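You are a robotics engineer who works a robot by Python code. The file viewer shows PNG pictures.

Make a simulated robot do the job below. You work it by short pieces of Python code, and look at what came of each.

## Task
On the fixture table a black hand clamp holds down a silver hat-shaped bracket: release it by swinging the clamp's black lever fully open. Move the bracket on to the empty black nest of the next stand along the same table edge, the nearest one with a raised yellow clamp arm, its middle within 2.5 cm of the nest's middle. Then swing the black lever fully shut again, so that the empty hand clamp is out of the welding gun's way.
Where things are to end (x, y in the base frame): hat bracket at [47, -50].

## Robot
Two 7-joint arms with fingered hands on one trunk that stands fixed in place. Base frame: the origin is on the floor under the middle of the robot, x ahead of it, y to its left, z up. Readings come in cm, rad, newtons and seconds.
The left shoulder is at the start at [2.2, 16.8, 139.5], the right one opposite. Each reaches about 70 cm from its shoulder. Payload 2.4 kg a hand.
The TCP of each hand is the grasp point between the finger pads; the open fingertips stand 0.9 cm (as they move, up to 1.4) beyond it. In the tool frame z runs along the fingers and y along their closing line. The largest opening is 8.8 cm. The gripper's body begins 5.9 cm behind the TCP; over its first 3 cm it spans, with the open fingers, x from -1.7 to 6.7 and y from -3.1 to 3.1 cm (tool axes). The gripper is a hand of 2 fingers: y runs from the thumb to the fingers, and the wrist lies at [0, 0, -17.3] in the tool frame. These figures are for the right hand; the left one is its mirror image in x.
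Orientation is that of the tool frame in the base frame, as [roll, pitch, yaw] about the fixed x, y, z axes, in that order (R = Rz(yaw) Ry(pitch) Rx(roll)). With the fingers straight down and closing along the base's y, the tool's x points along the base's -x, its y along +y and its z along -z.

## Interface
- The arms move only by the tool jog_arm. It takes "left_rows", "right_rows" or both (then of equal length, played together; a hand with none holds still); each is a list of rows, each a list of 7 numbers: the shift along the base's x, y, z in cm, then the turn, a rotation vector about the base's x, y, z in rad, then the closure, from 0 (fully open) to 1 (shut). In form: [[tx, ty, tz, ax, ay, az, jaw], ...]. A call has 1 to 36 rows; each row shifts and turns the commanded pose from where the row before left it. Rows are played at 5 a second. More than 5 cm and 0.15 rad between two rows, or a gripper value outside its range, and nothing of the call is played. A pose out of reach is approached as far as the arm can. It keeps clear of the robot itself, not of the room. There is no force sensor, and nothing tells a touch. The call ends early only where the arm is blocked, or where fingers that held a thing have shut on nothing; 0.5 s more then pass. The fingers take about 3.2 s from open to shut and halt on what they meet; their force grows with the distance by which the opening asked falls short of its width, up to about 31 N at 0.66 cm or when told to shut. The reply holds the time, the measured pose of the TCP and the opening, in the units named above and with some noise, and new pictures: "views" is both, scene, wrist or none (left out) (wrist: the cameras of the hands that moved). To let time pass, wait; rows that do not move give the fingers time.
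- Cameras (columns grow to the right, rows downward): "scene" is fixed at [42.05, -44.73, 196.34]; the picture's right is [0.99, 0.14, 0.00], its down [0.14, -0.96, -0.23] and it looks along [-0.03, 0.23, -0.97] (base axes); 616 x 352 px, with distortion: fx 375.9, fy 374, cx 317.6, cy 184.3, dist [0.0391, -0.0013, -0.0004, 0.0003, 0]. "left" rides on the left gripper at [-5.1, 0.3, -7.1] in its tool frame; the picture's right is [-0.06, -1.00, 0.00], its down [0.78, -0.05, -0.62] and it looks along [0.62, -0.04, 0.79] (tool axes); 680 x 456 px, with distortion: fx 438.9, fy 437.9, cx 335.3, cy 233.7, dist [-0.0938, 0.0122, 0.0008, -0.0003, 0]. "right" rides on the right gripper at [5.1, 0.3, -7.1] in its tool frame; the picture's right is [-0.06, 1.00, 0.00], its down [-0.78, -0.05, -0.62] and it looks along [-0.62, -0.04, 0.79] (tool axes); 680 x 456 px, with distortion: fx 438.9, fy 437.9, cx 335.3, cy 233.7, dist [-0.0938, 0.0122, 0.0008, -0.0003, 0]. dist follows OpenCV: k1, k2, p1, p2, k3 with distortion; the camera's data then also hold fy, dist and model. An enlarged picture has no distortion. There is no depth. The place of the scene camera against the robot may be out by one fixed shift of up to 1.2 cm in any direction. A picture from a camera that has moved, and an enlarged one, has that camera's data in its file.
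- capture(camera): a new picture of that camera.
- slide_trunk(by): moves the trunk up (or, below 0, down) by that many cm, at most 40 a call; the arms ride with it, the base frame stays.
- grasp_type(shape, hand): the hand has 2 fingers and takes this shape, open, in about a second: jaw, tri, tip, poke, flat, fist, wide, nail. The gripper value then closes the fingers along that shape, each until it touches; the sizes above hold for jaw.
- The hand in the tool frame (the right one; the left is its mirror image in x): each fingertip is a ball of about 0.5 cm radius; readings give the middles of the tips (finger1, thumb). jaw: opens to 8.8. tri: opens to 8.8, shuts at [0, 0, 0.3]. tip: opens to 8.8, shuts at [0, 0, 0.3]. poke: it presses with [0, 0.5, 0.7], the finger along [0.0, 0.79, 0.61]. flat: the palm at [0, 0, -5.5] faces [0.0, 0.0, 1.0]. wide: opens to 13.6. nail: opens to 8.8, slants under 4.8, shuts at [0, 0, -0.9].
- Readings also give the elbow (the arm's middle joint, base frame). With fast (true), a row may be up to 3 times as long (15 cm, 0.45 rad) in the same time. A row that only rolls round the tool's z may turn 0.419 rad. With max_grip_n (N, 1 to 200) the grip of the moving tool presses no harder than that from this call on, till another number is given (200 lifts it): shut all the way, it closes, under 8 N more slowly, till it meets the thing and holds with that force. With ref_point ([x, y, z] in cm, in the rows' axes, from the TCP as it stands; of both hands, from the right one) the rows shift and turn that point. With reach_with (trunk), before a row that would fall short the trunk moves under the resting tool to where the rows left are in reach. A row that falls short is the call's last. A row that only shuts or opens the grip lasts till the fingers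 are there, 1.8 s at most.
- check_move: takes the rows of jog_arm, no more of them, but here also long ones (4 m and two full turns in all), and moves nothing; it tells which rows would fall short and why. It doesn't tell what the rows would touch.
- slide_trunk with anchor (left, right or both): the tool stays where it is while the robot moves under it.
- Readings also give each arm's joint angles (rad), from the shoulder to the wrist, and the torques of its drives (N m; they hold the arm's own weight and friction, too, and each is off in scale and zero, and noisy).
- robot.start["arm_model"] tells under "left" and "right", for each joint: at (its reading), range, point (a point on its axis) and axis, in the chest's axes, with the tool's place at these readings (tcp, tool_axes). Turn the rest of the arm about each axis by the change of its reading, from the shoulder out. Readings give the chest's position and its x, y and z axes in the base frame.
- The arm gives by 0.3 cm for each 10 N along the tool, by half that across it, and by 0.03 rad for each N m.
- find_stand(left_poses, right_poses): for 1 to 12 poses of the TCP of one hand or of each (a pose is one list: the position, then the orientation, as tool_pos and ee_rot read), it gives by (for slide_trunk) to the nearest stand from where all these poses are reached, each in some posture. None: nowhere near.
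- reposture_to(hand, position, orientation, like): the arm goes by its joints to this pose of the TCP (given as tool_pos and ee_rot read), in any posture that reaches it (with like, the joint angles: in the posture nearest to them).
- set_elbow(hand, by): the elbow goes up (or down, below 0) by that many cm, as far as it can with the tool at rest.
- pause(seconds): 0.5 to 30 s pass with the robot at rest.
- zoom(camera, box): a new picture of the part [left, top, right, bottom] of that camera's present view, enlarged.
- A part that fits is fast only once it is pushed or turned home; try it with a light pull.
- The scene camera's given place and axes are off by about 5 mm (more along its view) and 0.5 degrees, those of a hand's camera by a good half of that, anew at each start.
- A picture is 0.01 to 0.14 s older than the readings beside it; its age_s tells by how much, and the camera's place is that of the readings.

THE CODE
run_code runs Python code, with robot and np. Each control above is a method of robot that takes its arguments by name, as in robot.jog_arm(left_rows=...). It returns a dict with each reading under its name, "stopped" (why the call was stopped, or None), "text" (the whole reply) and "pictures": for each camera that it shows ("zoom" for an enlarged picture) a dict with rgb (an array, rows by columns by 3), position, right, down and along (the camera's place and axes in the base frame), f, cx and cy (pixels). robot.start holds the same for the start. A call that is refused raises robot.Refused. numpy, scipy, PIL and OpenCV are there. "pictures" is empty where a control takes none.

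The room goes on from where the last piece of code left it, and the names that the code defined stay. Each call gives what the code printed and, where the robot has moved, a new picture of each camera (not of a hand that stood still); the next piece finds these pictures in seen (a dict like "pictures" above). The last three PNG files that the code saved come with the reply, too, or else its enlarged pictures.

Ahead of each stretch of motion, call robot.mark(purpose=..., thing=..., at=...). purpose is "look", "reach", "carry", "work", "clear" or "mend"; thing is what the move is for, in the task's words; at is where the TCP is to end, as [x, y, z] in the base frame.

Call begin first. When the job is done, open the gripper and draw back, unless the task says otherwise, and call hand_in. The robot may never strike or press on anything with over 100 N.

Request:
begin()

```text
The code runs in /workdir/runs/start0.
t: 0.0
left_tool_pos: [35.79, -3.19, 134.6]
left_ee_rot: [3.14, -0.002, -3.142]
left_width: 8.8
left_shape: jaw
left_fingertips: [[-0.02, 4.84, 0.34], [-0.04, -5.01, 0.33]]
left_joint angles: [1.894, 0.243, -1.515, 1.58, -1.262, 1.695, -0.206]
left_joint torques: [6.44, 0.47, 3.58, -2.23, -0.05, 0.08, 0.06]
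left_elbow: [27.73, 20.63, 148.11]
right_tool_pos: [22.8, -34.52, 131.6]
right_ee_rot: [3.141, 0.0, -3.141]
right_width: 8.8
right_shape: jaw
right_fingertips: [[0.06, 4.93, 0.4], [-0.01, -4.86, 0.32]]
right_joint angles: [0.302, 2.377, -0.438, 2.204, -0.925, 1.131, 1.752]
right_joint torques: [1.71, 5.96, 2.68, -1.92, -0.03, -0.03, 0.03]
right_elbow: [-0.66, -36.32, 158.26]
trunk travel left (down, up): [-62.3, 22.6]
chest position: [0.71, -0.1, 139.55]
chest axes: [[0.9999, -0.0004, -0.0107], [0.0004, 1.0, 0.0013], [0.0107, -0.0013, 0.9999]]
at 0 s; pictures: scene, right, left
```

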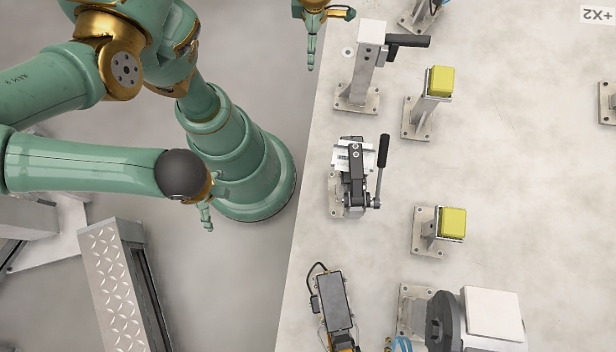

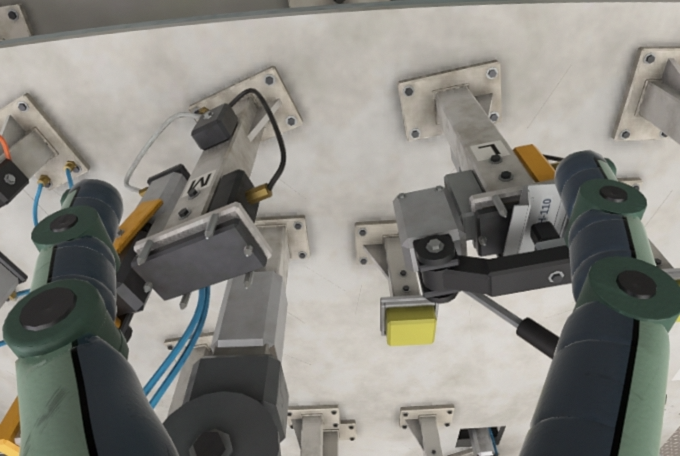

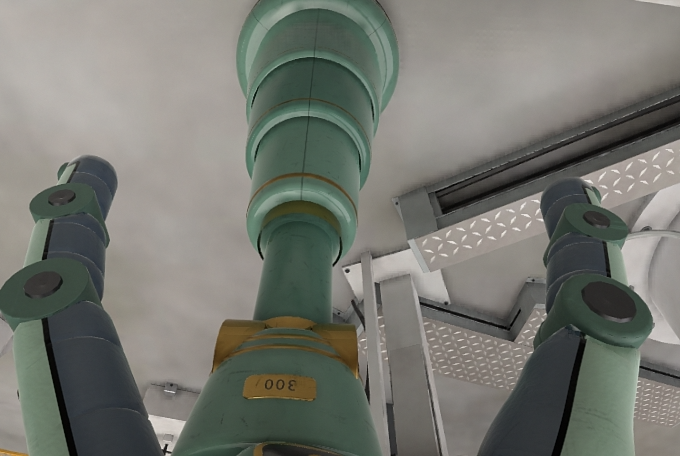

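```python
import cv2, json
from PIL import Image
print(robot.start.keys())
print(robot.start['arm_model'])
for k,v in robot.start['pictures'].items():
    print(k,{a:b for a,b in v.items() if a!='rgb'})
z1=robot.zoom(camera='scene',box=[310,120,410,230])
z2=robot.zoom(camera='right',box=[380,120,640,380])
z3=robot.zoom(camera='right',box=[90,150,300,340])
for z in (z1,z2,z3): print({a:b for a,b in z['pictures']['zoom'].items() if a!='rgb'}, z['pictures']['zoom']['rgb'].shape)
```

```text
dict_keys(['stopped', 'text', 't', 'left_tool_pos', 'left_ee_rot', 'left_width', 'left_shape', 'left_fingertips', 'left_joint angles', 'left_joint torques', 'left_elbow', 'right_tool_pos', 'right_ee_rot', 'right_width', 'right_shape', 'right_fingertips', 'right_joint angles', 'right_joint torques', 'right_elbow', 'trunk travel left (down, up)', 'chest position', 'chest axes', 'pictures', 'arm_model'])
{'left': {'at': [1.89438, 0.24243, -1.51512, 1.57935, -1.26257, 1.69506, -0.2063], 'range': [[-1.15192, 2.96706], [-0.40143, 2.56563], [-2.56563, 2.56563], [0.03491, 2.51327], [-2.86234, 2.86234], [-2.00713, 2.00713], [-3.00197, 3.00197]], 'point': [[1.66, 10.56, 0.02], [1.66, 16.97, 0.01], [9.12, 18.92, 2.53], [27.1, 20.81, 8.77], [31.24, 13.69, 10.65], [34.66, -2.79, 12.83], [34.73, -2.8, 7.33]], 'axis': [[0.0, -1.0, 0.0013], [-0.3203, 0.0013, 0.9473], [-0.9196, -0.2405, -0.3107], [0.3325, -0.0553, -0.9415], [-0.2014, 0.9711, -0.1282], [0.9788, 0.2045, 0.0115], [-0.0121, 0.0017, 0.9999]], 'slides': [False, False, False, False, False, False, False], 'tcp': [34.87, -2.82, -4.48], 'tool_axes': [[-0.9999, 0.0004, -0.0121], [0.0004, 1.0, -0.0017], [0.0121, -0.0017, -0.9999]]}, 'right': {'at': [0.30212, 2.37749, -0.4386, 2.2047, -0.92485, 1.13062, 1.75196], 'range': [[-1.15192, 2.96706], [-0.40143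, 2.56563], [-2.56563, 2.56563], [0.03491, 2.51327], [-2.86234, 2.86234], [-2.00713, 2.00713], [-3.00197, 3.00197]], 'point': [[1.66, -10.19, 0.05], [1.66, -16.6, 0.06], [-0.1, -22.2, 5.65], [-1.58, -36.12, 18.69], [6.64, -36.86, 16.88], [21.83, -34.1, 9.83], [21.9, -34.11, 4.33]], 'axis': [[0.0, -1.0, 0.0013], [-0.954, -0.0004, -0.2998], [-0.2165, -0.691, 0.6897], [0.2173, 0.6546, 0.724], [0.8951, 0.1622, -0.4153], [-0.1801, 0.9836, -0.0039], [0.0123, -0.0017, -0.9999]], 'slides': [False, False, False, False, False, False, False], 'tcp': [22.05, -34.13, -7.48], 'tool_axes': [[-0.9999, 0.0001, -0.0123], [0.0001, 1.0, -0.0017], [0.0123, -0.0017, -0.9999]]}}
scene {'position': array([ 42.05, -44.73, 196.34]), 'right': array([0.9901, 0.1401, 0.    ]), 'down': array([ 0.1362, -0.9629, -0.2329]), 'along': array([-0.0326,  0.2306, -0.9725]), 'f': 375.9, 'cx': 317.6, 'cy': 184.3, 'fy': 374.0, 'dist': array([ 0.0391, -0.0013, -0.0004,  0.0003,  0.    ]), 'model': 'radial', 'age_s': 0.101}
right {'position': array([ 17.66, -34.2 , 138.54]), 'right': array([6.35e-02, 9.98e-01, 6.00e-04]), 'down': array([ 0.7856, -0.0503,  0.6166]), 'along': array([ 0.6155, -0.0387, -0.7873]), 'f': 438.9, 'cx': 335.3, 'cy': 233.7, 'fy': 437.9, 'dist': array([-0.0938,  0.0122,  0.0008, -0.0003,  0.    ]), 'model': 'radial', 'age_s': 0.108}
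left {'position': array([ 40.8 ,  -2.84, 141.75]), 'right': array([ 6.120e-02, -9.981e-01,  4.000e-04]), 'down': array([-0.7834, -0.0478,  0.6196]), 'along': array([-0.6185, -0.0382, -0.7849]), 'f': 438.9, 'cx': 335.3, 'cy': 233.7, 'fy': 437.9, 'dist': array([-0.0938,  0.0122,  0.0008, -0.0003,  0.    ]), 'model': 'radial', 'age_s': 0.105}
{'position': array([ 42.05, -44.73, 196.34]), 'right': array([0.9901, 0.1401, 0.    ]), 'down': array([ 0.1362, -0.9629, -0.2329]), 'along': array([-0.0326,  0.2306, -0.9725]), 'f': 1201.4, 'cx': 172.8, 'cy': 206.1, 'age_s': 0.101} (353, 616, 3)
{'position': array([ 17.66, -34.2 , 138.54]), 'right': array([6.35e-02, 9.98e-01, 6.00e-04]), 'down': array([ 0.7856, -0.0503,  0.6166]), 'along': array([ 0.6155, -0.0387, -0.7873]), 'f': 724.5, 'cx': 40.2, 'cy': 199.0, 'age_s': 0.108} (455, 680, 3)
{'position': array([ 17.66, -34.2 , 138.54]), 'right': array([6.35e-02, 9.98e-01, 6.00e-04]), 'down': array([ 0.7856, -0.0503,  0.6166]), 'along': array([ 0.6155, -0.0387, -0.7873]), 'f': 1014.1, 'cx': 674.1, 'cy': 200.7, 'age_s': 0.108} (455, 680, 3)
at 0 s; pictures: 002_zoom.png, 003_zoom.png, 004_zoom.png
```

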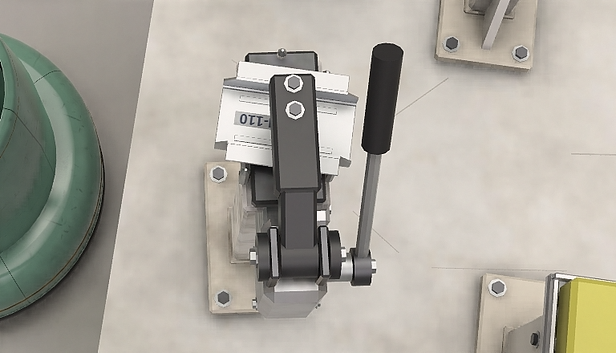

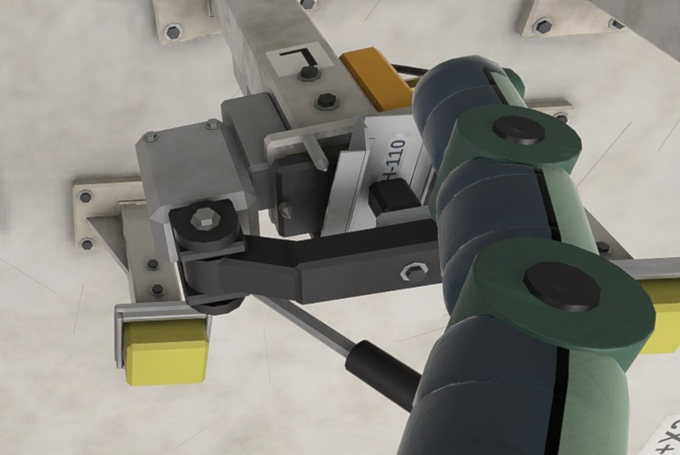

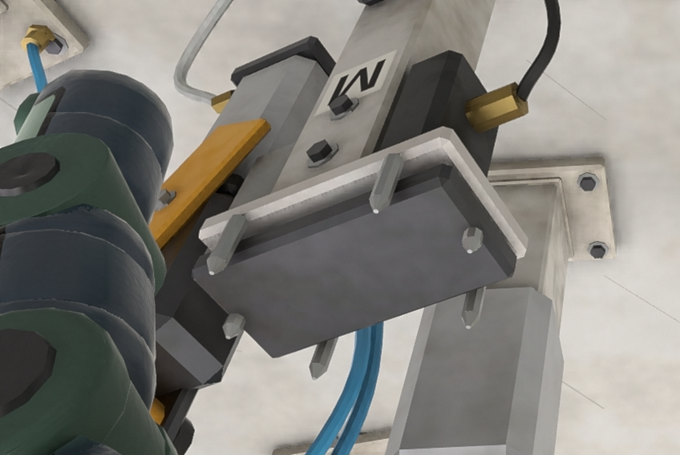

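```python
S={}
def zm(cam,box,name):
    z=robot.zoom(camera=cam,box=box)['pictures']['zoom']; S[name]=z; return z
def ray(p,u,v):
    if 'dist' in p and p.get('dist') is not None:
        K=np.array([[p['f'],0,p['cx']],[0,p.get('fy',p['f']),p['cy']],[0,0,1.]])
        x,y=cv2.undistortPoints(np.array([[[u,v]]],float),K,np.array(p['dist']))[0,0]
    else:
        x=(u-p['cx'])/p['f'];y=(v-p['cy'])/p.get('fy',p['f'])
    d=np.array(p['along'])+x*np.array(p['right'])+y*np.array(p['down'])
    return np.array(p['position'],float),d/np.linalg.norm(d)
def atz(p,u,v,z):
    o,d=ray(p,u,v); return o+d*(z-o[2])/d[2]
def tri(*obs):
    A=np.zeros((3,3));b=np.zeros(3);R=[]
    for p,u,v in obs:
        o,d=ray(p,u,v);M=np.eye(3)-np.outer(d,d);A+=M;b+=M@o;R.append((o,M))
    X=np.linalg.solve(A,b)
    return X.round(2),[round(float(np.linalg.norm(M@(X-o))),2) for o,M in R]
def proj(p,X):
    X=np.atleast_2d(X)-np.array(p['position'])
    c=np.stack([X@p['right'],X@p['down'],X@p['along']],1)
    K=np.array([[p['f'],0,p['cx']],[0,p.get('fy',p['f']),p['cy']],[0,0,1.]])
    return cv2.projectPoints(c,np.zeros(3),np.zeros(3),K,np.array(p.get('dist',np.zeros(5)),float))[0][:,0]
S['s0']=z1['pictures']['zoom'];S['r0']=z2['pictures']['zoom'];S['r1']=z3['pictures']['zoom']
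S['scene0']=robot.start['pictures']['scene'];S['right0']=robot.start['pictures']['right']
zm('scene',[310,125,412,183],'s1');zm('scene',[305,165,407,223],'s2');zm('scene',[260,255,420,351],'s3')
```

```text
at 0 s; pictures: 005_zoom.png, 006_zoom.png, 007_zoom.png
```

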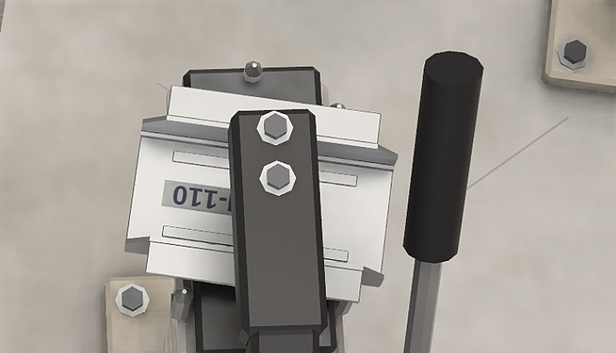

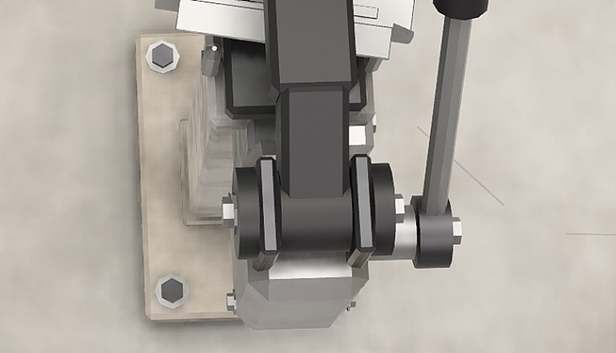

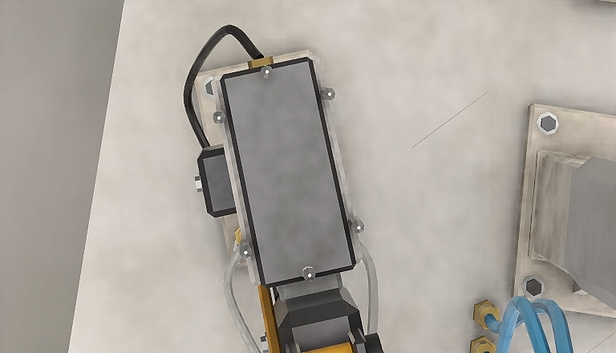

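```python
pins=[((267,72),(473,250)),((219,118),(376,211)),((246,252),(212,273)),((309,275),(229,337)),((358,227),(316,377)),((330,94),(469,326))]
for a,b in pins: print(tri((S['s3'],*a),(S['r1'],*b)))
print('nest corners')
for a,b in [((224,76),(442,178)),((311,61),(508,277)),((351,263),(274,357)),((264,281),(197,278))]:
    print(tri((S['s3'],*a),(S['r1'],*b)))
print('bolt', tri((S['s1'],278,177),(S['r0'],418,274)))
print('table bolt', tri((S['s2'],171,290),(S['right0'],408,91)), tri((S['s2'],162,54),(S['right0'],492,72)))
print('grip base', tri((S['s1'],429,252),(S['r0'],358,357)))
print('pin', tri((S['s2'],214,48),(S['r0'],325,169)))
print('pivot bolt', tri((S['s2'],224,211),(S['r0'],206,218)))
zm('right',[380,170,540,310],'r2');zm('right',[460,160,600,280],'r3');zm('right',[430,270,580,370],'r4')
```

```text
(array([ 44.66, -44.36, 106.61]), [0.09, 0.09])
(array([ 42.03, -47.61, 107.06]), [0.0, 0.0])
(array([ 44.76, -55.15, 107.19]), [0.01, 0.01])
(array([ 48.74, -55.91, 106.93]), [0.03, 0.03])
(array([ 51.35, -52.72, 107.11]), [0.05, 0.05])
(array([ 48.69, -45.18, 106.98]), [0.03, 0.03])
nest corners
(array([ 41.94, -45.16, 105.25]), [0.1, 0.1])
(array([ 47.34, -43.38, 105.44]), [0.02, 0.02])
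(array([ 51.29, -55.02, 105.81]), [0.01, 0.01])
(array([ 46.13, -56.79, 105.88]), [0.01, 0.01])
bolt (array([ 47.24, -15.1 , 109.24]), [0.18, 0.18])
table bolt (array([ 44.54, -23.38,  65.94]), [0.16, 0.16]) (array([42.2 , -9.13, 64.99]), [0.12, 0.12])
grip base (array([ 53.47, -17.44, 109.84]), [0.29, 0.29])
pin (array([ 44.28, -18.7 , 102.96]), [0.07, 0.07])
pivot bolt (array([ 45.5 , -26.19, 105.55]), [0.05, 0.05])
at 0 s; pictures: 008_zoom.png, 009_zoom.png, 010_zoom.png
```

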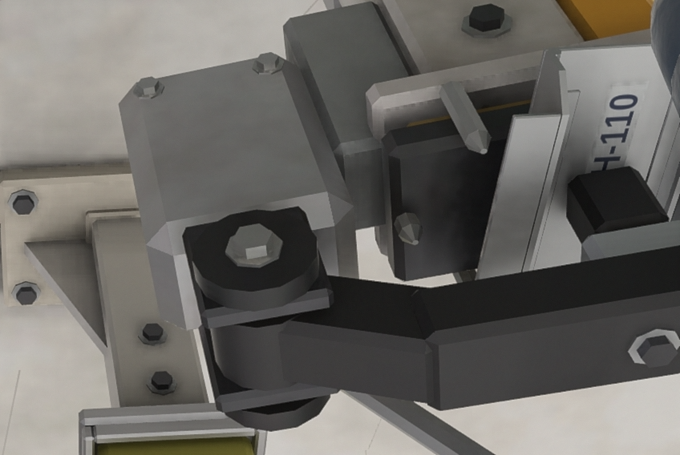

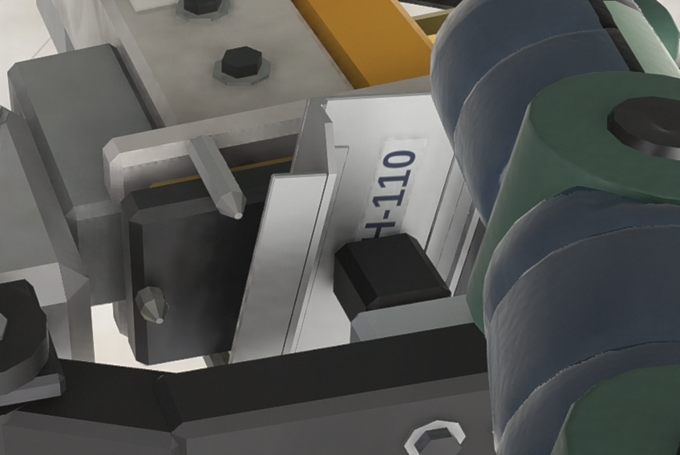

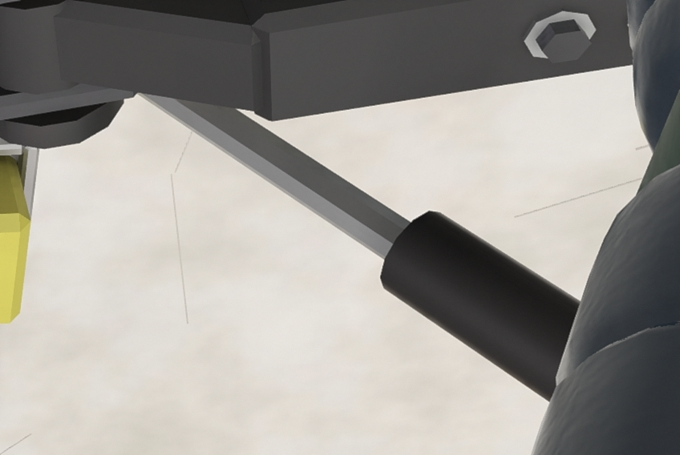

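```python
print('flange', tri((S['s1'],146,273),(S['r3'],272,175)), tri((S['s1'],150,241),(S['r3'],326,174)))
print('web', tri((S['s1'],127,236),(S['r3'],327,98)), tri((S['s1'],125,252),(S['r3'],329,122)))
def plane(p,a,b):
    o,d1=ray(p,*a);_,d2=ray(p,*b);n=np.cross(d1,d2);n/=np.linalg.norm(n);return n,n@o
o1,d1=ray(S['s2'],435,210);_,d2=ray(S['s1'],453,69)
n1=np.cross(d1,d2);n1/=np.linalg.norm(n1);c1=n1@o1
n2,c2=plane(S['r4'],(190,104),(566,350))
def onplane(p,u,v,n,c):
    o,d=ray(p,u,v);return o+d*(c-n@o)/(n@d)
print('dir',np.cross(n1,n2)/np.linalg.norm(np.cross(n1,n2)))
print('hub',onplane(S['s2'],434,232,n2,c2),'gripbase',onplane(S['s1'],430,248,n2,c2),'tip',onplane(S['s1'],453,70,n2,c2))
for nm,u,v in [('s2',171,290),('s2',162,54)]: print(atz(S[nm],u,v,65.5))
for nm,u,v in [('s2',137,35),('s2',148,320)]: print(atz(S[nm],u,v,65))
for nm,u,v in [('s1',275,127),('s1',278,177),('s2',313,196)]: print(atz(S[nm],u,v,109))
for u,v in [(171,86),(381,113),(168,114),(378,143),(146,273),(359,302),(150,241),(362,270)]: print(atz(S['s1'],u,v,104.3))
zm('scene',[330,170,400,225],'s4');zm('scene',[270,290,400,351],'s5');zm('right',[0,130,260,456],'r5')
```

```text
flange (array([ 42.58, -18.31, 103.58]), [0.07, 0.07]) (array([ 42.57, -16.93, 103.68]), [0.06, 0.06])
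web (array([ 41.58, -16.28, 101.54]), [0.02, 0.02]) (array([ 41.51, -17.06, 102.86]), [0.31, 0.31])
dir [ 0.09592847 -0.55097796 -0.82898795]
hub [ 54.98567606 -24.41715602  98.39220917] gripbase [ 53.63641322 -17.35885511 109.18117407] tip [ 52.84073746 -12.59599886 116.30006495]
[ 44.55578739 -23.14419539  65.5       ]
[42.17353384 -9.14589795 65.5       ]
[40.53650602 -8.05171081 65.        ]
[ 43.47111941 -24.99563411  65.        ]
[ 46.93784265 -13.10958017 109.        ]
[ 47.3051078  -15.19927322 109.        ]
[ 48.7440433  -25.85524782 109.        ]
[ 42.57594836 -10.19351901 104.3       ]
[ 51.60764805 -10.14813393 104.3       ]
[ 42.61035468 -11.46677275 104.3       ]
[ 51.62425009 -11.50694363 104.3       ]
[ 42.59558919 -18.58264721 104.3       ]
[ 51.58207176 -18.58271209 104.3       ]
[ 42.58069038 -17.17242412 104.3       ]
[ 51.5562023  -17.18271458 104.3       ]
at 0 s; pictures: 011_zoom.png, 012_zoom.png, 013_zoom.png
```

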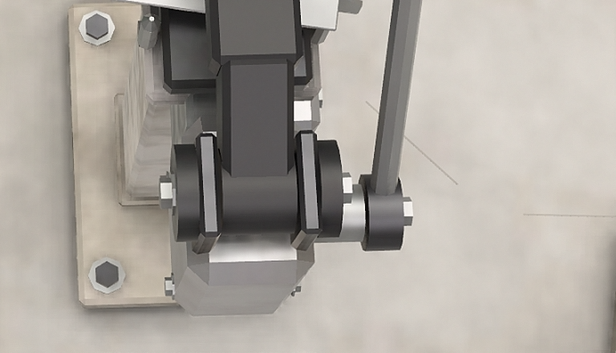

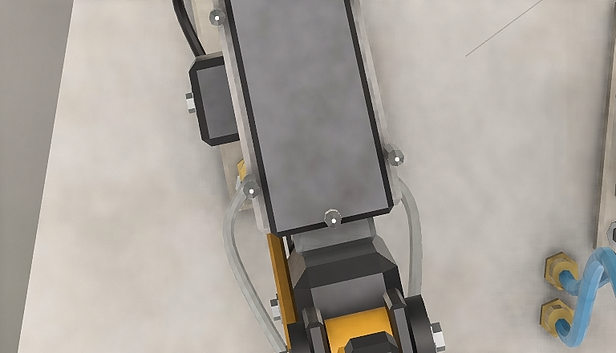

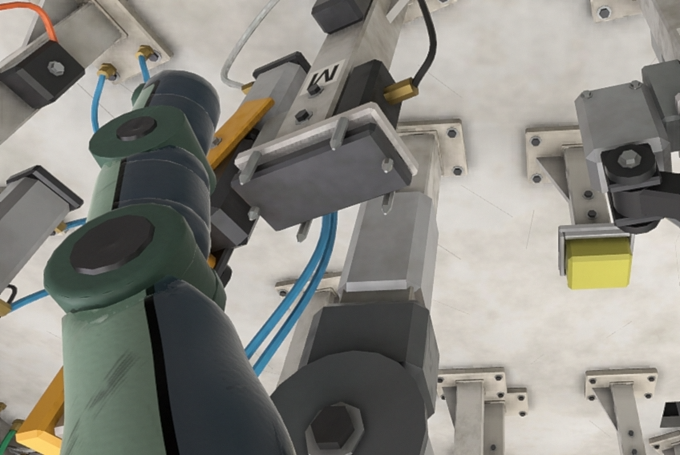

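```python
from scipy.spatial.transform import Rotation as Rot
yaw=np.radians(9.7)
AX=np.array([np.cos(yaw),np.sin(yaw),0]);YP=np.array([-np.sin(yaw),np.cos(yaw),0]);ZZ=np.array([0,0,1.])
HUB=np.array([55.0,-24.4,98.4])
def rad(th): t=np.radians(th);return np.cos(t)*YP+np.sin(t)*ZZ
def tan_(th): return rad(th+90)
def frame(z,y):
    z=z/np.linalg.norm(z);y=y-z*(y@z);y/=np.linalg.norm(y);return np.stack([np.cross(y,z),y,z],1)
def pose(p,R): return [float(a) for a in list(p)+list(Rot.from_matrix(R).as_euler('xyz'))]
for th in (56,90,120,150,176):
    for phi in (0,20,35,50):
        f=np.radians(phi);z=np.sin(f)*AX-np.cos(f)*ZZ
        y=np.cross(rad(th),z) if phi else YP
        R=frame(z,y)
        r=robot.find_stand(right_poses=[pose(HUB+18*rad(th),R)])
        print(th,phi,r['text'][:200].replace('\n',' | '))
print(robot.find_stand(right_poses=[[46.7,-50.1,108,np.pi,0,np.pi+0.33]])['text'])
print(robot.find_stand(right_poses=[[47.1,-14.2,103.5,np.pi,0,np.pi]])['text'])
zm('scene',[380,200,616,351],'s6');zm('scene',[290,0,480,130],'s7');zm('right',[130,280,400,456],'r6')
```

```text
56 0 by: None
56 20 by: -10.0
56 35 by: -10.0
56 50 by: 0.0
90 0 by: None
90 20 by: -10.0
90 35 by: -10.0
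90 50 by: -10.0
120 0 by: None
120 20 by: None
120 35 by: -10.0
120 50 by: -20.0
150 0 by: None
150 20 by: None
150 35 by: None
150 50 by: -20.0
176 0 by: None
176 20 by: None
176 35 by: None
176 50 by: -30.0
by: None
by: -20.0
at 0 s; pictures: scene, 036_zoom.png, 037_zoom.png, 038_zoom.png
```

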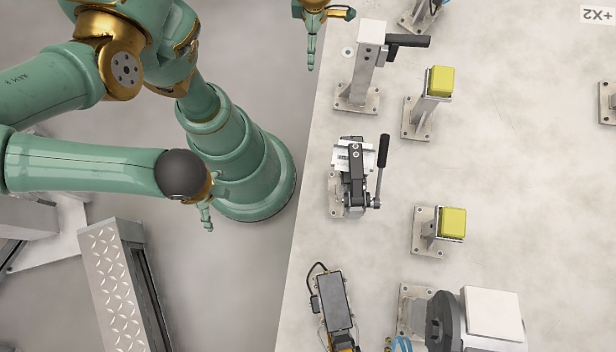

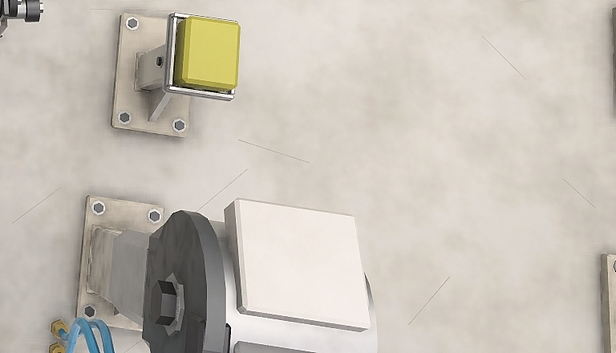

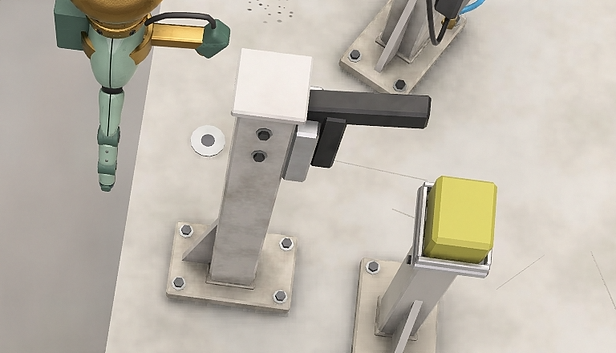

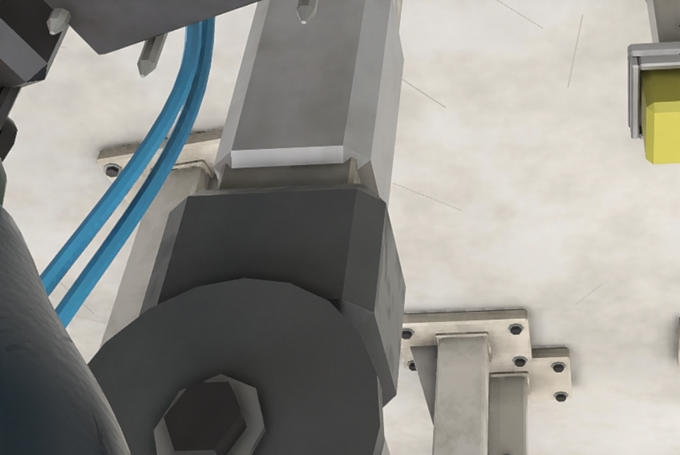

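```python
from scipy.optimize import least_squares
AM=robot.start['arm_model']['right']
Q0=np.array(AM['at']);RNG=np.array(AM['range']);PT=np.array(AM['point']);AXS=np.array(AM['axis']);AXS/=np.linalg.norm(AXS,axis=1)[:,None]
CH0=np.array(robot.start['chest position']);CA0=np.array(robot.start['chest axes']).T
def fk(q,ch=CH0,ca=CA0):
    R=np.eye(3);t=np.zeros(3);P=[];A=[]
    for i in range(7):
        P.append(ch+ca@(R@PT[i]+t));A.append(ca@R@AXS[i])
        Ri=Rot.from_rotvec(AXS[i]*(q[i]-Q0[i])).as_matrix()
        t=t+R@(PT[i]-Ri@PT[i]);R=R@Ri
    return ch+ca@(R@np.array(AM['tcp'])+t),ca@R@np.array(AM['tool_axes']).T,np.array(P),np.array(A)
def ik(p,R,q0,ch=CH0,ca=CA0,w=0.02):
    def f(q):
        a,b,_,_=fk(q,ch,ca);return np.r_[a-p,20*Rot.from_matrix(b@R.T).as_rotvec(),w*(q-q0)]
    s=least_squares(f,np.clip(q0,RNG[:,0]+.011,RNG[:,1]-.011),bounds=(RNG[:,0]+.01,RNG[:,1]-.01))
    return s.x,np.linalg.norm(s.fun[:6])
np.set_printoptions(precision=2,suppress=True,linewidth=150)
print(fk(Q0)[0],fk(Q0)[2])
for e in (0.04,0.2,0.35,0.5,0.7,0.9,1.2):
    q=Q0.copy();q[3]=e;P=fk(q)[2];print(e,np.linalg.norm(P[5]-P[1]))
print('disc bolt',tri((S['s6'],156,300),(S['r6'],200,425)))
print('yellow',tri((S['s6'],187,24),(S['r0'],206,347)),tri((S['s6'],182,82),(S['r0'],126,352)))
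zm('right',[0,370,130,456],'r7');zm('scene',[310,315,375,351],'s8')
```

```text
[ 22.66 -34.23 131.79] [[  2.37 -10.29 139.57]
 [  2.36 -16.7  139.57]
 [  0.66 -22.31 145.17]
 [ -0.68 -36.24 158.21]
 [  7.52 -36.98 156.31]
 [ 22.63 -34.22 149.1 ]
 [ 22.64 -34.22 143.6 ]]
0.04 52.0980607667759
0.2 52.287249023970524
0.35 52.16131581846478
0.5 51.74256535135162
0.7 50.73305989723308
0.9 49.21751643658127
1.2 46.03004890431164
disc bolt (array([ 66.03, -51.99, 115.32]), [0.04, 0.04])
yellow (array([ 74.75, -21.69,  90.72]), [0.46, 0.46]) (array([ 74.46, -29.29,  91.23]), [0.05, 0.05])
at 0 s; pictures: 040_zoom.png, 041_zoom.png
```

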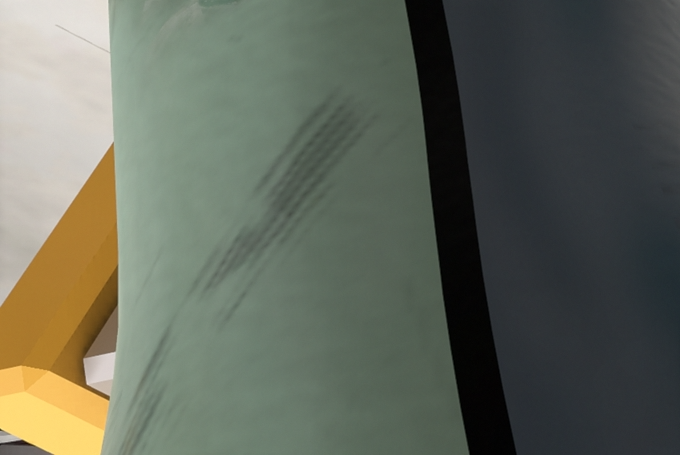

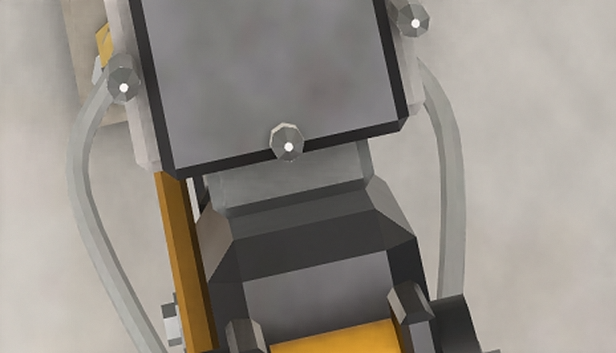

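```python
def zdir(phi,yw):
    f,y=np.radians([phi,yw]);return np.array([np.sin(f)*np.cos(y),np.sin(f)*np.sin(y),-np.cos(f)])
def lever_pose(th,rho=18.3,phi=45,yw=-5):
    z=zdir(phi,yw);x=-rad(th);x=x-z*(x@z);x/=np.linalg.norm(x)
    return HUB+rho*rad(th),np.stack([x,np.cross(z,x),z],1)
def brR(phi,yw):
    y=np.radians(yw);return frame(zdir(phi,yw),np.array([-np.sin(y),np.cos(y),0]))
R0=Rot.from_euler('xyz',robot.start['right_ee_rot']).as_matrix();P0=np.array(robot.start['right_tool_pos'])
G,RG=lever_pose(56);PRE=G-9*RG[:,2];print(G,PRE,RG)
q=Q0.copy();rv=Rot.from_matrix(RG@R0.T).as_rotvec();print(np.linalg.norm(rv))
for s in np.linspace(0,1,6):
    q,e=ik(P0+s*(PRE-P0),Rot.from_rotvec(s*rv).as_matrix()@R0,q);print(q,round(e,2),fk(q)[2][3])
for d in (5,10,15,20):
    ch=CH0-[0,0,d];q,e=ik(PRE,RG,q,ch);print(d,q,round(e,2),fk(q)[2][3])
for th in range(56,180,12):
    q,e=ik(*lever_pose(th),q,ch);print(th,q,round(e,2),fk(q)[2][3])
for p,yw in (([47.1,-14.2,103.2],0),([46.7,-50.1,107.5],19)):
    q,e=ik(np.array(p),brR(40,yw),q,ch);print(q,round(e,2),fk(q)[2][3])
ps=[pose(*lever_pose(t)) for t in (56,90,120,150,170)]+[pose([47.1,-14.2,103.2],brR(40,0)),pose([46.7,-50.1,107.5],brR(40,19)),pose([46.7,-50.1,111.5],brR(40,19))]
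print(robot.find_stand(right_poses=ps)['text'])
for ph,yw in ((30,19),(35,19),(40,19),(30,14),(35,14)): print(ph,yw,robot.find_stand(right_poses=[pose([46.9,-50.1,107.5],brR(ph,yw))])['text'])
print(robot.check_move(right_rows=[list(PRE-P0)+list(rv)+[0.3]],left_rows=[[-3,11,0,0,0,0,0]])['text'])
b=atz(S['s7'],211,280,65);print(b,[ (z,atz(S['s7'],233,113,z)) for z in (100,105,110,115)])
```

```text
[ 53.28 -14.31 113.57] [ 46.94 -13.76 119.94] [[-0.54 -0.47  0.7 ]
 [-0.7   0.71 -0.06]
 [-0.47 -0.53 -0.71]]
1.073221723076432
[ 0.29  2.37 -0.44  2.19 -0.93  1.13  1.74] 0.0 [ -0.51 -36.39 158.08]
[ 0.05  2.38 -0.22  2.28 -1.11  0.88  1.92] 0.0 [  4.26 -35.75 158.86]
[-0.24  2.5  -0.02  2.3  -1.38  0.63  2.19] 0.0 [ 10.32 -32.93 159.86]
[-0.52  2.55  0.21  2.25 -1.84  0.62  2.58] 0.0 [ 16.04 -31.38 157.9 ]
[-0.81  2.56  0.46  2.14 -2.19  0.77  2.73] 0.0 [ 21.02 -30.64 153.58]
[-1.14  2.56  0.73  1.97 -2.44  0.92  2.65] 0.06 [ 24.69 -30.12 147.33]
5 [-1.    2.53  0.75  2.   -2.26  0.92  2.53] 0.0 [ 23.07 -30.58 150.39]
10 [-0.86  2.52  0.78  2.   -2.08  0.93  2.39] 0.0 [ 21.26 -30.97 152.91]
15 [-0.76  2.5   0.83  1.96 -1.89  0.96  2.22] 0.0 [ 19.58 -31.21 154.8 ]
20 [-0.68  2.5   0.9   1.89 -1.72  1.02  2.06] 0.0 [ 18.23 -31.18 156.22]
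56 [-0.98  2.56  0.95  1.65 -1.88  0.93  2.03] 0.0 [ 23.03 -29.79 151.4 ]
68 [-0.96  2.47  0.98  1.61 -1.83  0.93  2.16] 0.0 [ 21.9  -31.69 151.08]
80 [-0.97  2.4   1.    1.55 -1.78  0.93  2.31] 0.0 [ 20.93 -33.33 150.4 ]
92 [-0.99  2.33  1.02  1.47 -1.73  0.91  2.46] 0.0 [ 20.2  -34.66 149.48]
104 [-1.02  2.28  1.04  1.39 -1.68  0.87  2.57] 0.0 [ 19.73 -35.65 148.39]
116 [-1.08  2.25  1.05  1.29 -1.63  0.83  2.66] 0.0 [ 19.56 -36.33 147.15]
128 [-1.14  2.23  1.05  1.18 -1.56  0.76  2.71] 0.0 [ 19.7  -36.67 145.85]
140 [-1.14  2.26  0.88  1.07 -1.35  0.62  2.72] 0.0 [ 20.29 -36.2  145.68]
152 [-1.14  2.35  0.59  0.96 -0.9   0.46  2.6 ] 0.0 [ 21.68 -34.81 145.72]
164 [-1.14  2.56  0.05  0.92  0.3   0.32  1.97] 0.63 [ 24.12 -31.53 146.3 ]
176 [-1.14  2.56 -0.    1.04  0.68  0.21  1.75] 2.64 [ 24.04 -31.66 146.26]
[-1.14  2.41  0.93  1.92 -2.12  0.91  2.99] 0.84 [ 22.7  -33.18 146.88]
[-1.14  1.99  0.81  0.79 -0.61  0.98  0.57] 0.0 [ 14.94 -40.53 143.13]
by: None
30 19 by: None
35 19 by: None
40 19 by: -20.0
30 14 by: None
35 14 by: -20.0
every row is in reach
left fingertips at the last pose, as now bent (base frame): [[32.5, 12.9, 134.3], [32.5, 3.0, 134.3]]
right fingertips at the last pose, as now bent (base frame): [[44.8, -10.1, 117.2], [49.3, -17.1, 122.4]]
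[44.96 19.21 65.  ] [(100, array([ 44.18,  21.58, 100.  ])), (105, array([ 44.07,  18.14, 105.  ])), (110, array([ 43.96,  14.7 , 110.  ])), (115, array([ 43.85,  11.26, 115.  ]))]
at 0 s; pictures: scene
```

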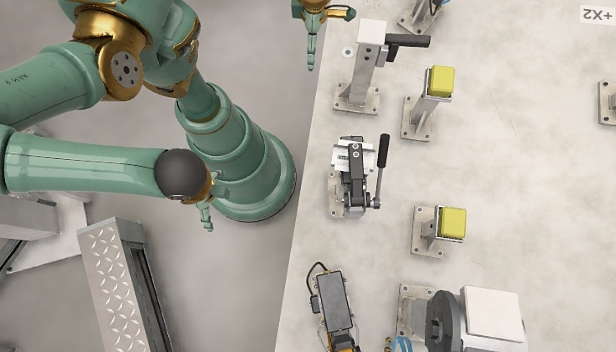

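```python
def ik_el(p,R,q0,ch,elz):
    def f(q):
        a,b,P,_=fk(q,ch);return np.r_[a-p,20*Rot.from_matrix(b@R.T).as_rotvec(),0.1*(P[3,2]-ch[2]-elz),0.003*(q-q0)]
    s=least_squares(f,q0,bounds=(RNG[:,0]+.01,RNG[:,1]-.01));return s.x,np.linalg.norm(s.fun[:6])
for dz,tgt in ((0,PRE),(0,PRE+[0,0,20])):
  for elz in (-15,-8,0,8):
    ch=CH0-[0,0,dz]
    q,e=ik_el(tgt,RG,np.array([1.2,0.8,-1.0,1.8,-1.5,1.2,2.2]),ch,elz)
    print(tgt,elz,q,round(e,2),fk(q,ch)[2][3])
    print('   ',[tuple(fk(Q0+s*(q-Q0),ch)[0].round().astype(int).tolist()) for s in np.linspace(0,1,7)])
```

```text
[ 46.94 -13.76 119.94] -15 [ 0.78  0.64 -0.84  1.97 -2.77  1.51  1.7 ] 0.0 [ 19.68 -31.29 124.55]
    [(23, -34, 132), (25, -36, 128), (28, -36, 123), (33, -34, 119), (38, -29, 117), (43, -22, 117), (47, -14, 120)]
[ 46.94 -13.76 119.94] -8 [ 1.15  0.79 -1.32  1.97 -2.61  1.36  2.  ] 0.0 [ 21.63 -34.11 131.55]
    [(23, -34, 132), (24, -37, 128), (27, -37, 123), (31, -34, 119), (37, -30, 117), (42, -23, 117), (47, -14, 120)]
[ 46.94 -13.76 119.94] 0 [ 1.62  0.78 -1.9   1.97 -2.49  1.16  2.31] 0.0 [ 23.43 -33.87 139.55]
    [(23, -34, 132), (24, -37, 127), (27, -36, 121), (31, -33, 117), (37, -27, 115), (42, -20, 116), (47, -14, 120)]
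[ 46.94 -13.76 119.94] 8 [ 2.01  0.57 -2.42  1.97 -2.44  0.92  2.66] 0.0 [ 24.76 -29.86 147.55]
    [(23, -34, 132), (24, -36, 126), (27, -34, 119), (32, -27, 115), (37, -21, 114), (42, -16, 116), (47, -14, 120)]
[ 46.94 -13.76 139.94] -15 [ 1.23  0.46 -0.58  1.89 -2.53  2.    1.49] 0.19 [ 26.56 -27.31 133.21]
    [(23, -34, 132), (25, -35, 130), (30, -35, 128), (35, -32, 128), (41, -28, 130), (45, -22, 134), (47, -14, 140)]
[ 46.94 -13.76 139.94] -8 [ 1.24  0.47 -0.6   1.89 -2.52  2.    1.51] 0.04 [ 26.57 -27.46 133.51]
    [(23, -34, 132), (25, -35, 130), (30, -35, 128), (35, -33, 128), (41, -28, 130), (45, -22, 134), (47, -14, 140)]
[ 46.94 -13.76 139.94] 0 [ 1.51  0.68 -1.    1.89 -2.22  1.76  1.76] 0.0 [ 24.82 -32.01 139.55]
    [(23, -34, 132), (25, -36, 130), (28, -35, 128), (34, -32, 127), (39, -28, 129), (44, -21, 133), (47, -14, 140)]
[ 46.94 -13.76 139.94] 8 [ 1.97  0.78 -1.59  1.89 -1.96  1.43  1.94] 0.0 [ 21.93 -33.79 147.55]
    [(23, -34, 132), (24, -36, 130), (28, -35, 127), (33, -31, 127), (39, -26, 128), (44, -20, 133), (47, -14, 140)]
at 0 s; pictures: none, as the robot has not moved
```

```python
def ease(n):
    s=np.linspace(0,1,n+1);s=0.5*(3*s**2-2*s**3)+0.5*s;return s
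def show(r):
    print('t',r['t'],'stop',r['stopped'],'pos',r['right_tool_pos'],'rot',r['right_ee_rot'],'w',r['right_width'])
    print(' q',r['right_joint angles'],'tau',r['right_joint torques'],'elb',r['right_elbow'],'chest',r['chest position'])
robot.mark(purpose='clear',thing="room for the right hand at the clamp's black lever",at=[32.8,7.8,134.6])
r=robot.jog_arm(left_rows=[[-3*d,11*d,0,0,0,0,0] for d in np.diff(ease(5))])
robot.mark(purpose='reach',thing="clamp's black lever",at=[float(a) for a in G])
pp=pose(PRE,RG)
r=robot.reposture_to(hand='right',position=pp[:3],orientation=pp[3:],like=[1.15,0.79,-1.32,1.97,-2.61,1.36,2.0]);show(r)
```

```text
t 5.8 stop None pos [46.91, -13.77, 119.93] rot [-2.505, 0.49, -2.226] w 8.8
 q [1.112, 0.787, -1.265, 1.979, -2.623, 1.391, 1.981] tau [7.33, 1.0, 3.43, 1.04, -0.24, -0.03, 0.04] elb [21.18, -34.29, 130.82] chest [0.52, 0.02, 139.42]
at 6 s; pictures: scene, right, left
```

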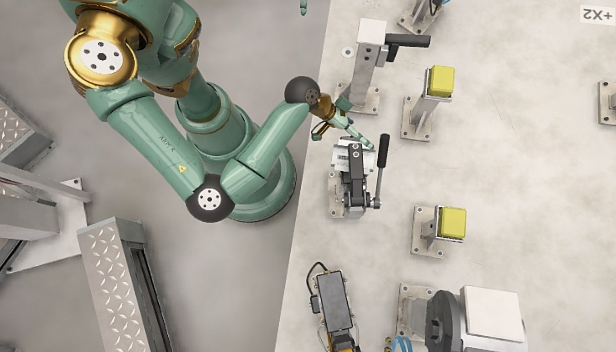

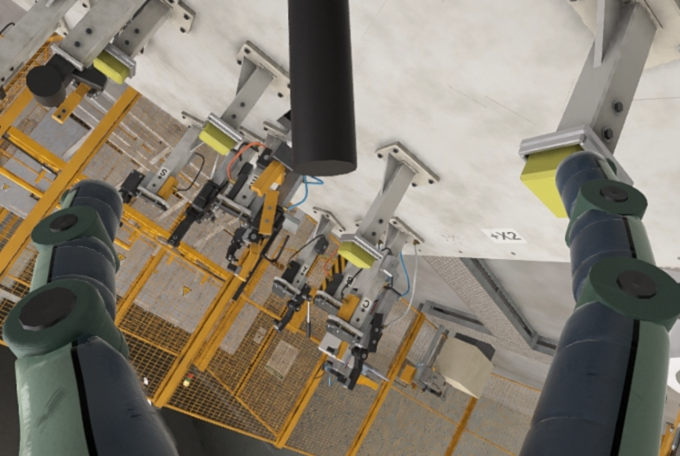

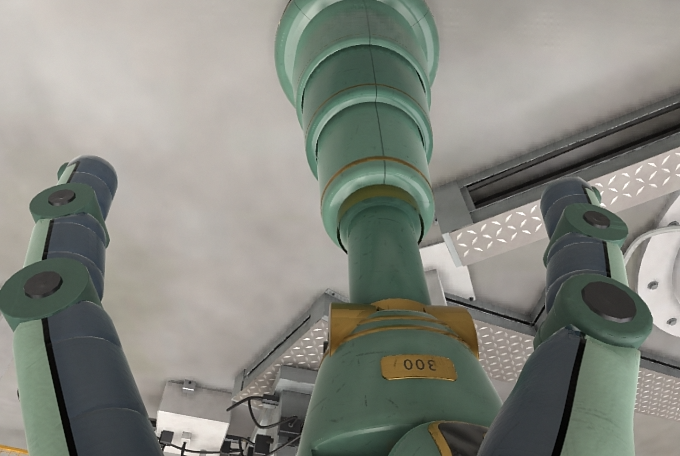

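```python
S['rp']=seen['right'];S['sp']=seen['scene']
print(proj(S['rp'],[HUB+k*rad(56) for k in (15,18.3,21.6)]))
print('tip',tri((S['s1'],453,69),(S['rp'],324.5,167)))
def cur(r): return np.array(r['right_tool_pos']),Rot.from_euler('xyz',r['right_ee_rot']).as_matrix()
p,R=cur(r);tips=[p+R@np.array(t) for t in r['right_fingertips']];print(tips)
print(proj(S['rp'],tips))
def ann(pic,pts,name,rad_=3):
    im=np.ascontiguousarray(pic['rgb']).copy()
    for u,v in proj(pic,np.array(pts,float)): cv2.circle(im,(int(round(u)),int(round(v))),rad_,(255,0,0),1)
    Image.fromarray(im).save(name)
z=zm('scene',[295,100,400,160],'s9');ann(z,tips+[p],'a.png',12)
z=zm('right',[230,0,430,200],'r8');ann(z,[HUB+k*rad(56) for k in (15,16,17,18.3,21.6)],'b.png')
ann(S['rp'],tips+[p],'c.png',24)
```

```text
[[328.8   -5.  ]
 [332.78  75.68]
 [337.04 162.99]]
tip (array([ 52.77, -12.81, 116.82]), [0.05, 0.05])
[array([ 44.86, -10.33, 117.03]), array([ 49.4 , -17.33, 122.28])]
[[568.79 195.72]
 [102.34 222.58]]
at 6 s; pictures: a.png, b.png, c.png
```

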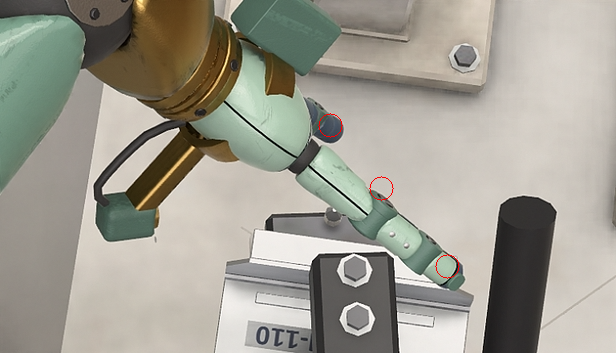

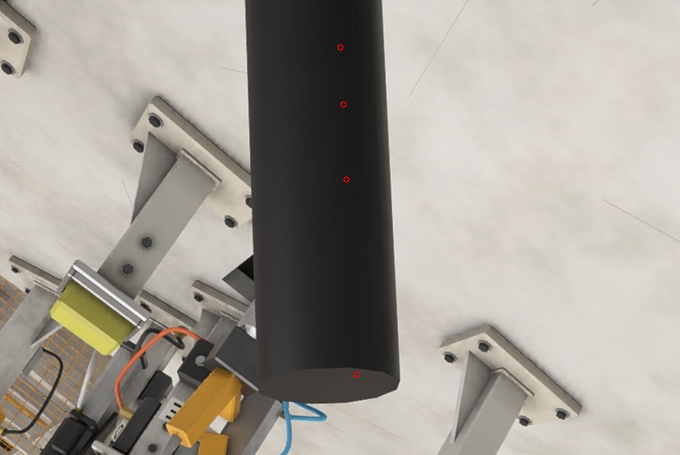

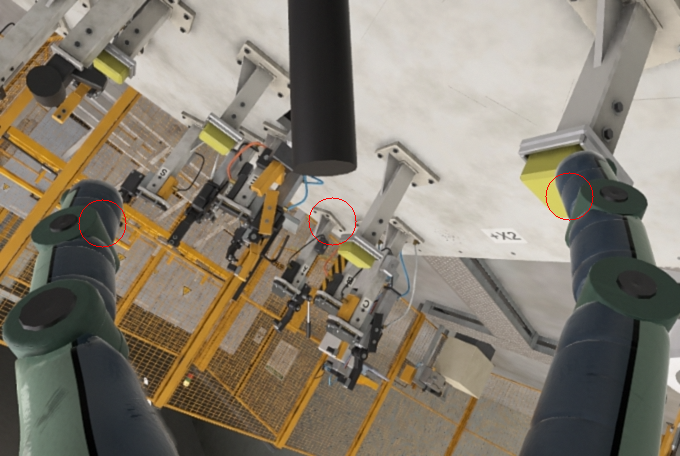

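```python
HUB=np.array([54.9,-24.5,98.6]);TH0=56.7
G,RG=lever_pose(TH0)
robot.mark(purpose='reach',thing="clamp's black lever",at=[float(a) for a in G])
r=robot.slide_trunk(by=-20,anchor='right');show(r);print(r['left_tool_pos'],r['chest axes'])
def rows_to(p,R,seq):
    out=[]
    for a,B,j in seq:
        out.append([float(x) for x in list(np.array(a)-p)+list(Rot.from_matrix(B@R.T).as_rotvec())+[j]]);p,R=np.array(a),B
    return out
p,R=cur(r)
seq=[(G,RG,0.5)]+[(*lever_pose(t),0.75) for t in range(60,185,5)]
print(robot.check_move(right_rows=rows_to(p,R,seq))['text'])
```

```text
t 9.3 stop None pos [46.88, -13.78, 120.11] rot [-2.505, 0.49, -2.226] w 8.8
 q [1.583, 0.709, -1.012, 1.95, -2.178, 1.787, 1.803] tau [7.85, 0.66, 3.15, -0.14, -0.25, -0.22, 0.05] elb [25.43, -32.38, 120.1] chest [1.7, -0.05, 119.48]
[32.48, 8.1, 114.6] [[0.9983, 0.0, -0.0577], [0.0, 1.0, 0.0002], [0.0577, -0.0002, 0.9983]]
every row is in reach
right fingertips at the last pose, as now bent (base frame): [[61.8, -42.0, 101.5], [54.7, -43.2, 94.7]]
at 9 s; pictures: scene, left
```

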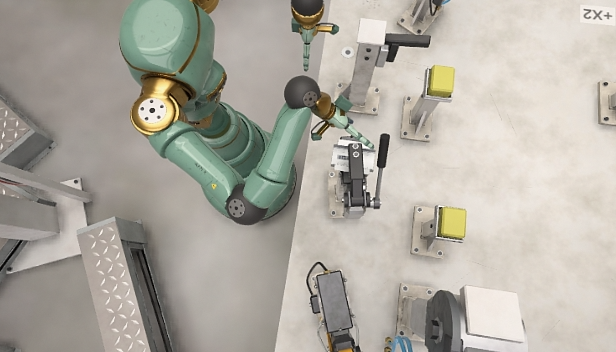

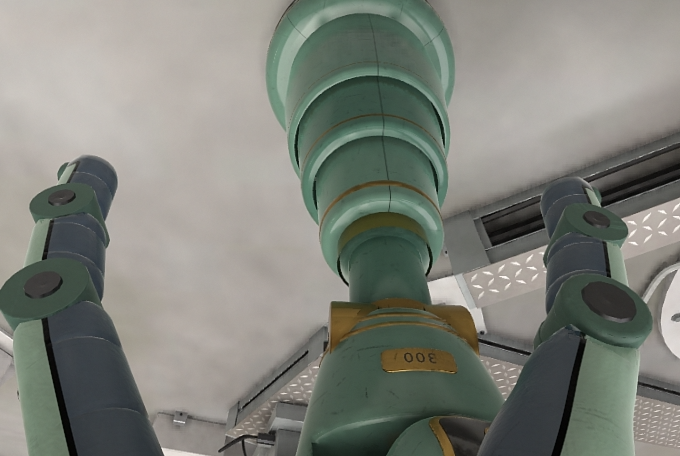

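```python
CP,CR=PRE.copy(),RG.copy()
CP,CR=cur(r)
def go(seq,**k):
    global CP,CR,r
    rows=rows_to(CP,CR,seq)
    r=robot.jog_arm(right_rows=rows,**k)
    CP,CR=np.array(seq[-1][0]),seq[-1][1]
    p,R=cur(r);show(r);print(' err',p-CP,Rot.from_matrix(R@CR.T).as_rotvec().round(3).tolist())
    if r['stopped']: print(r['text']);CP,CR=p,R
    return r
def line(p1,R1,j0,j1,n,p0=None,Ra=None):
    p0=CP if p0 is None else p0;Ra=CR if Ra is None else Ra
    rv=Rot.from_matrix(R1@Ra.T).as_rotvec()
    return [(p0+s*(np.array(p1)-p0),Rot.from_rotvec(s*rv).as_matrix()@Ra,float(j0+(j1-j0)*(i+1)/n)) for i,s in enumerate(ease(n)[1:])]
DEEP=0.6
def lp(th,**k):
    p,R=lever_pose(th,**k);return p+DEEP*R[:,2],R
go(line(*lp(TH0),0,0.5,8));
```

```text
t 11.4 stop None pos [53.64, -14.62, 113.37] rot [-2.505, 0.502, -2.235] w 4.36
 q [1.449, 0.665, -1.093, 1.714, -2.344, 1.524, 1.709] tau [8.94, 0.08, 3.34, 0.59, -0.24, -0.12, 0.05] elb [25.99, -31.62, 116.85] chest [1.71, -0.04, 119.49]
 err [ 0.01  0.01 -0.1 ] [-0.002, -0.003, 0.002]
at 11 s; pictures: scene, right
```

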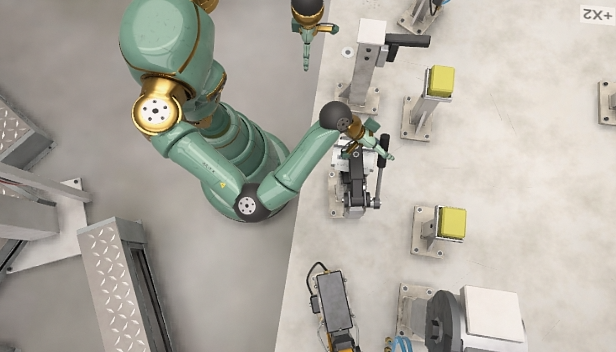

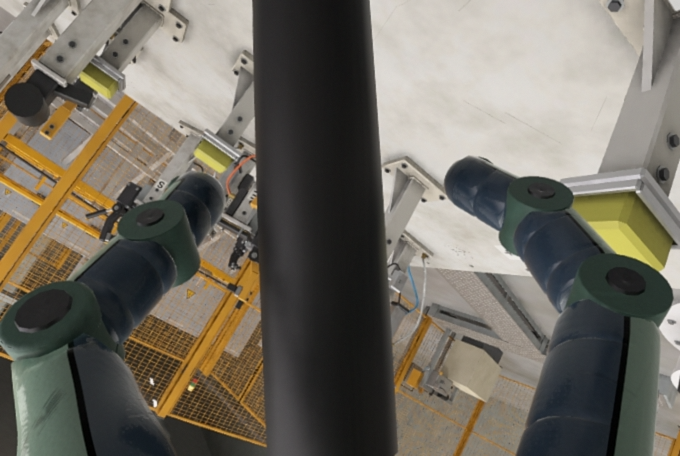

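```python
S['rg']=seen['right']
def edges(pic,vs,u0):
    g=cv2.GaussianBlur(pic['rgb'].astype(float).mean(2),(0,0),0.8);out=[]
    for v in vs:
        row=g[v];e=[]
        for d in (-1,1):
            u=u0
            while row[u]<95:u+=d
            e.append(u-d*(row[u]-95)/(row[u]-row[u-d]))
        out.append((v,*e))
    return np.array(out)
E1=edges(S['rp'],[5,25,45,65],322);E2=edges(S['rg'],[5,25,100,125],315);print(E1,E2)
obs=[(S['rp'],u,v) for v,a,b in E1 for u in (a,b)]+[(S['rg'],u,v) for v,a,b in E2[:2] for u in (a,b)]+[(S['rg'],E2[3][2],125),(S['rg'],264.5,380),(S['rg'],394,380),(S['r8'],259,380),(S['r8'],399,375)]
def f(x):
    c=np.array([x[0],x[1],113.9]);d=rad(x[2])+x[4]*AX;res=[]
    for p_,u,v in obs:
        o,e=ray(p_,u,v);n=np.cross(e,d);res.append(abs(n@(o-c))/np.linalg.norm(n)-x[3])
    return res
s=least_squares(f,[53.2,-14.6,56.7,1.1,0]);print(s.x,s.fun,G)
p,R=cur(r);tips=[p+R@np.array(t) for t in r['right_fingertips']];print(r['right_fingertips'],proj(S['rg'],tips))
print('lever in tool',R.T@(np.array([s.x[0],s.x[1],113.9])-p))
z=zm('scene',[325,110,430,170],'s10');ann(z,tips+[p],'a.png',12)
```

```text
[[  5.   288.38 347.43]
 [ 25.   288.78 348.53]
 [ 45.   289.35 349.63]
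 [ 65.   289.6  350.81]] [[  5.   252.78 368.16]
 [ 25.   252.99 369.68]
 [100.   254.04 375.23]
 [125.   255.08 376.81]]
[ 52.18 -15.29  56.47   1.01  -0.03] [-0.01  0.   -0.    0.   -0.   -0.    0.01 -0.    0.    0.    0.    0.   -0.01  0.   -0.01  0.    0.01] [ 53.21 -14.6  113.9 ]
[[0.0, 2.69, 0.29], [0.02, -2.75, 0.32]] [[462.98 211.6 ]
 [201.57 223.56]]
lever in tool [ 1.   -0.09 -1.36]
at 11 s; pictures: a.png
```

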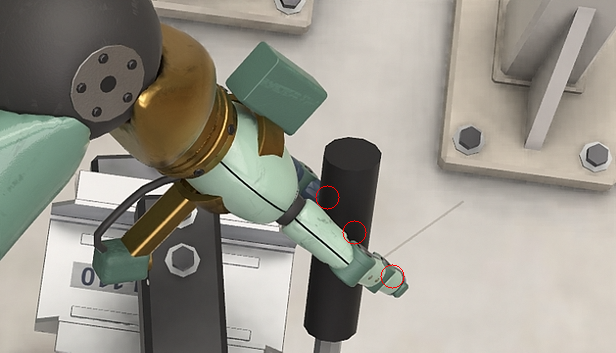

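```python
zm('right',[150,130,530,260],'r9');zm('right',[530,0,680,290],'r10');zm('scene',[390,55,480,150],'s11')
print(proj(S['s10'],[S['rg']['position']]),proj(S['s9'],[S['rp']['position']]))
RG_read=dict(r)
```

```text
[[149.6  258.92]] [[157.78 210.64]]
at 11 s; pictures: 061_zoom.png, 062_zoom.png, 063_zoom.png
```

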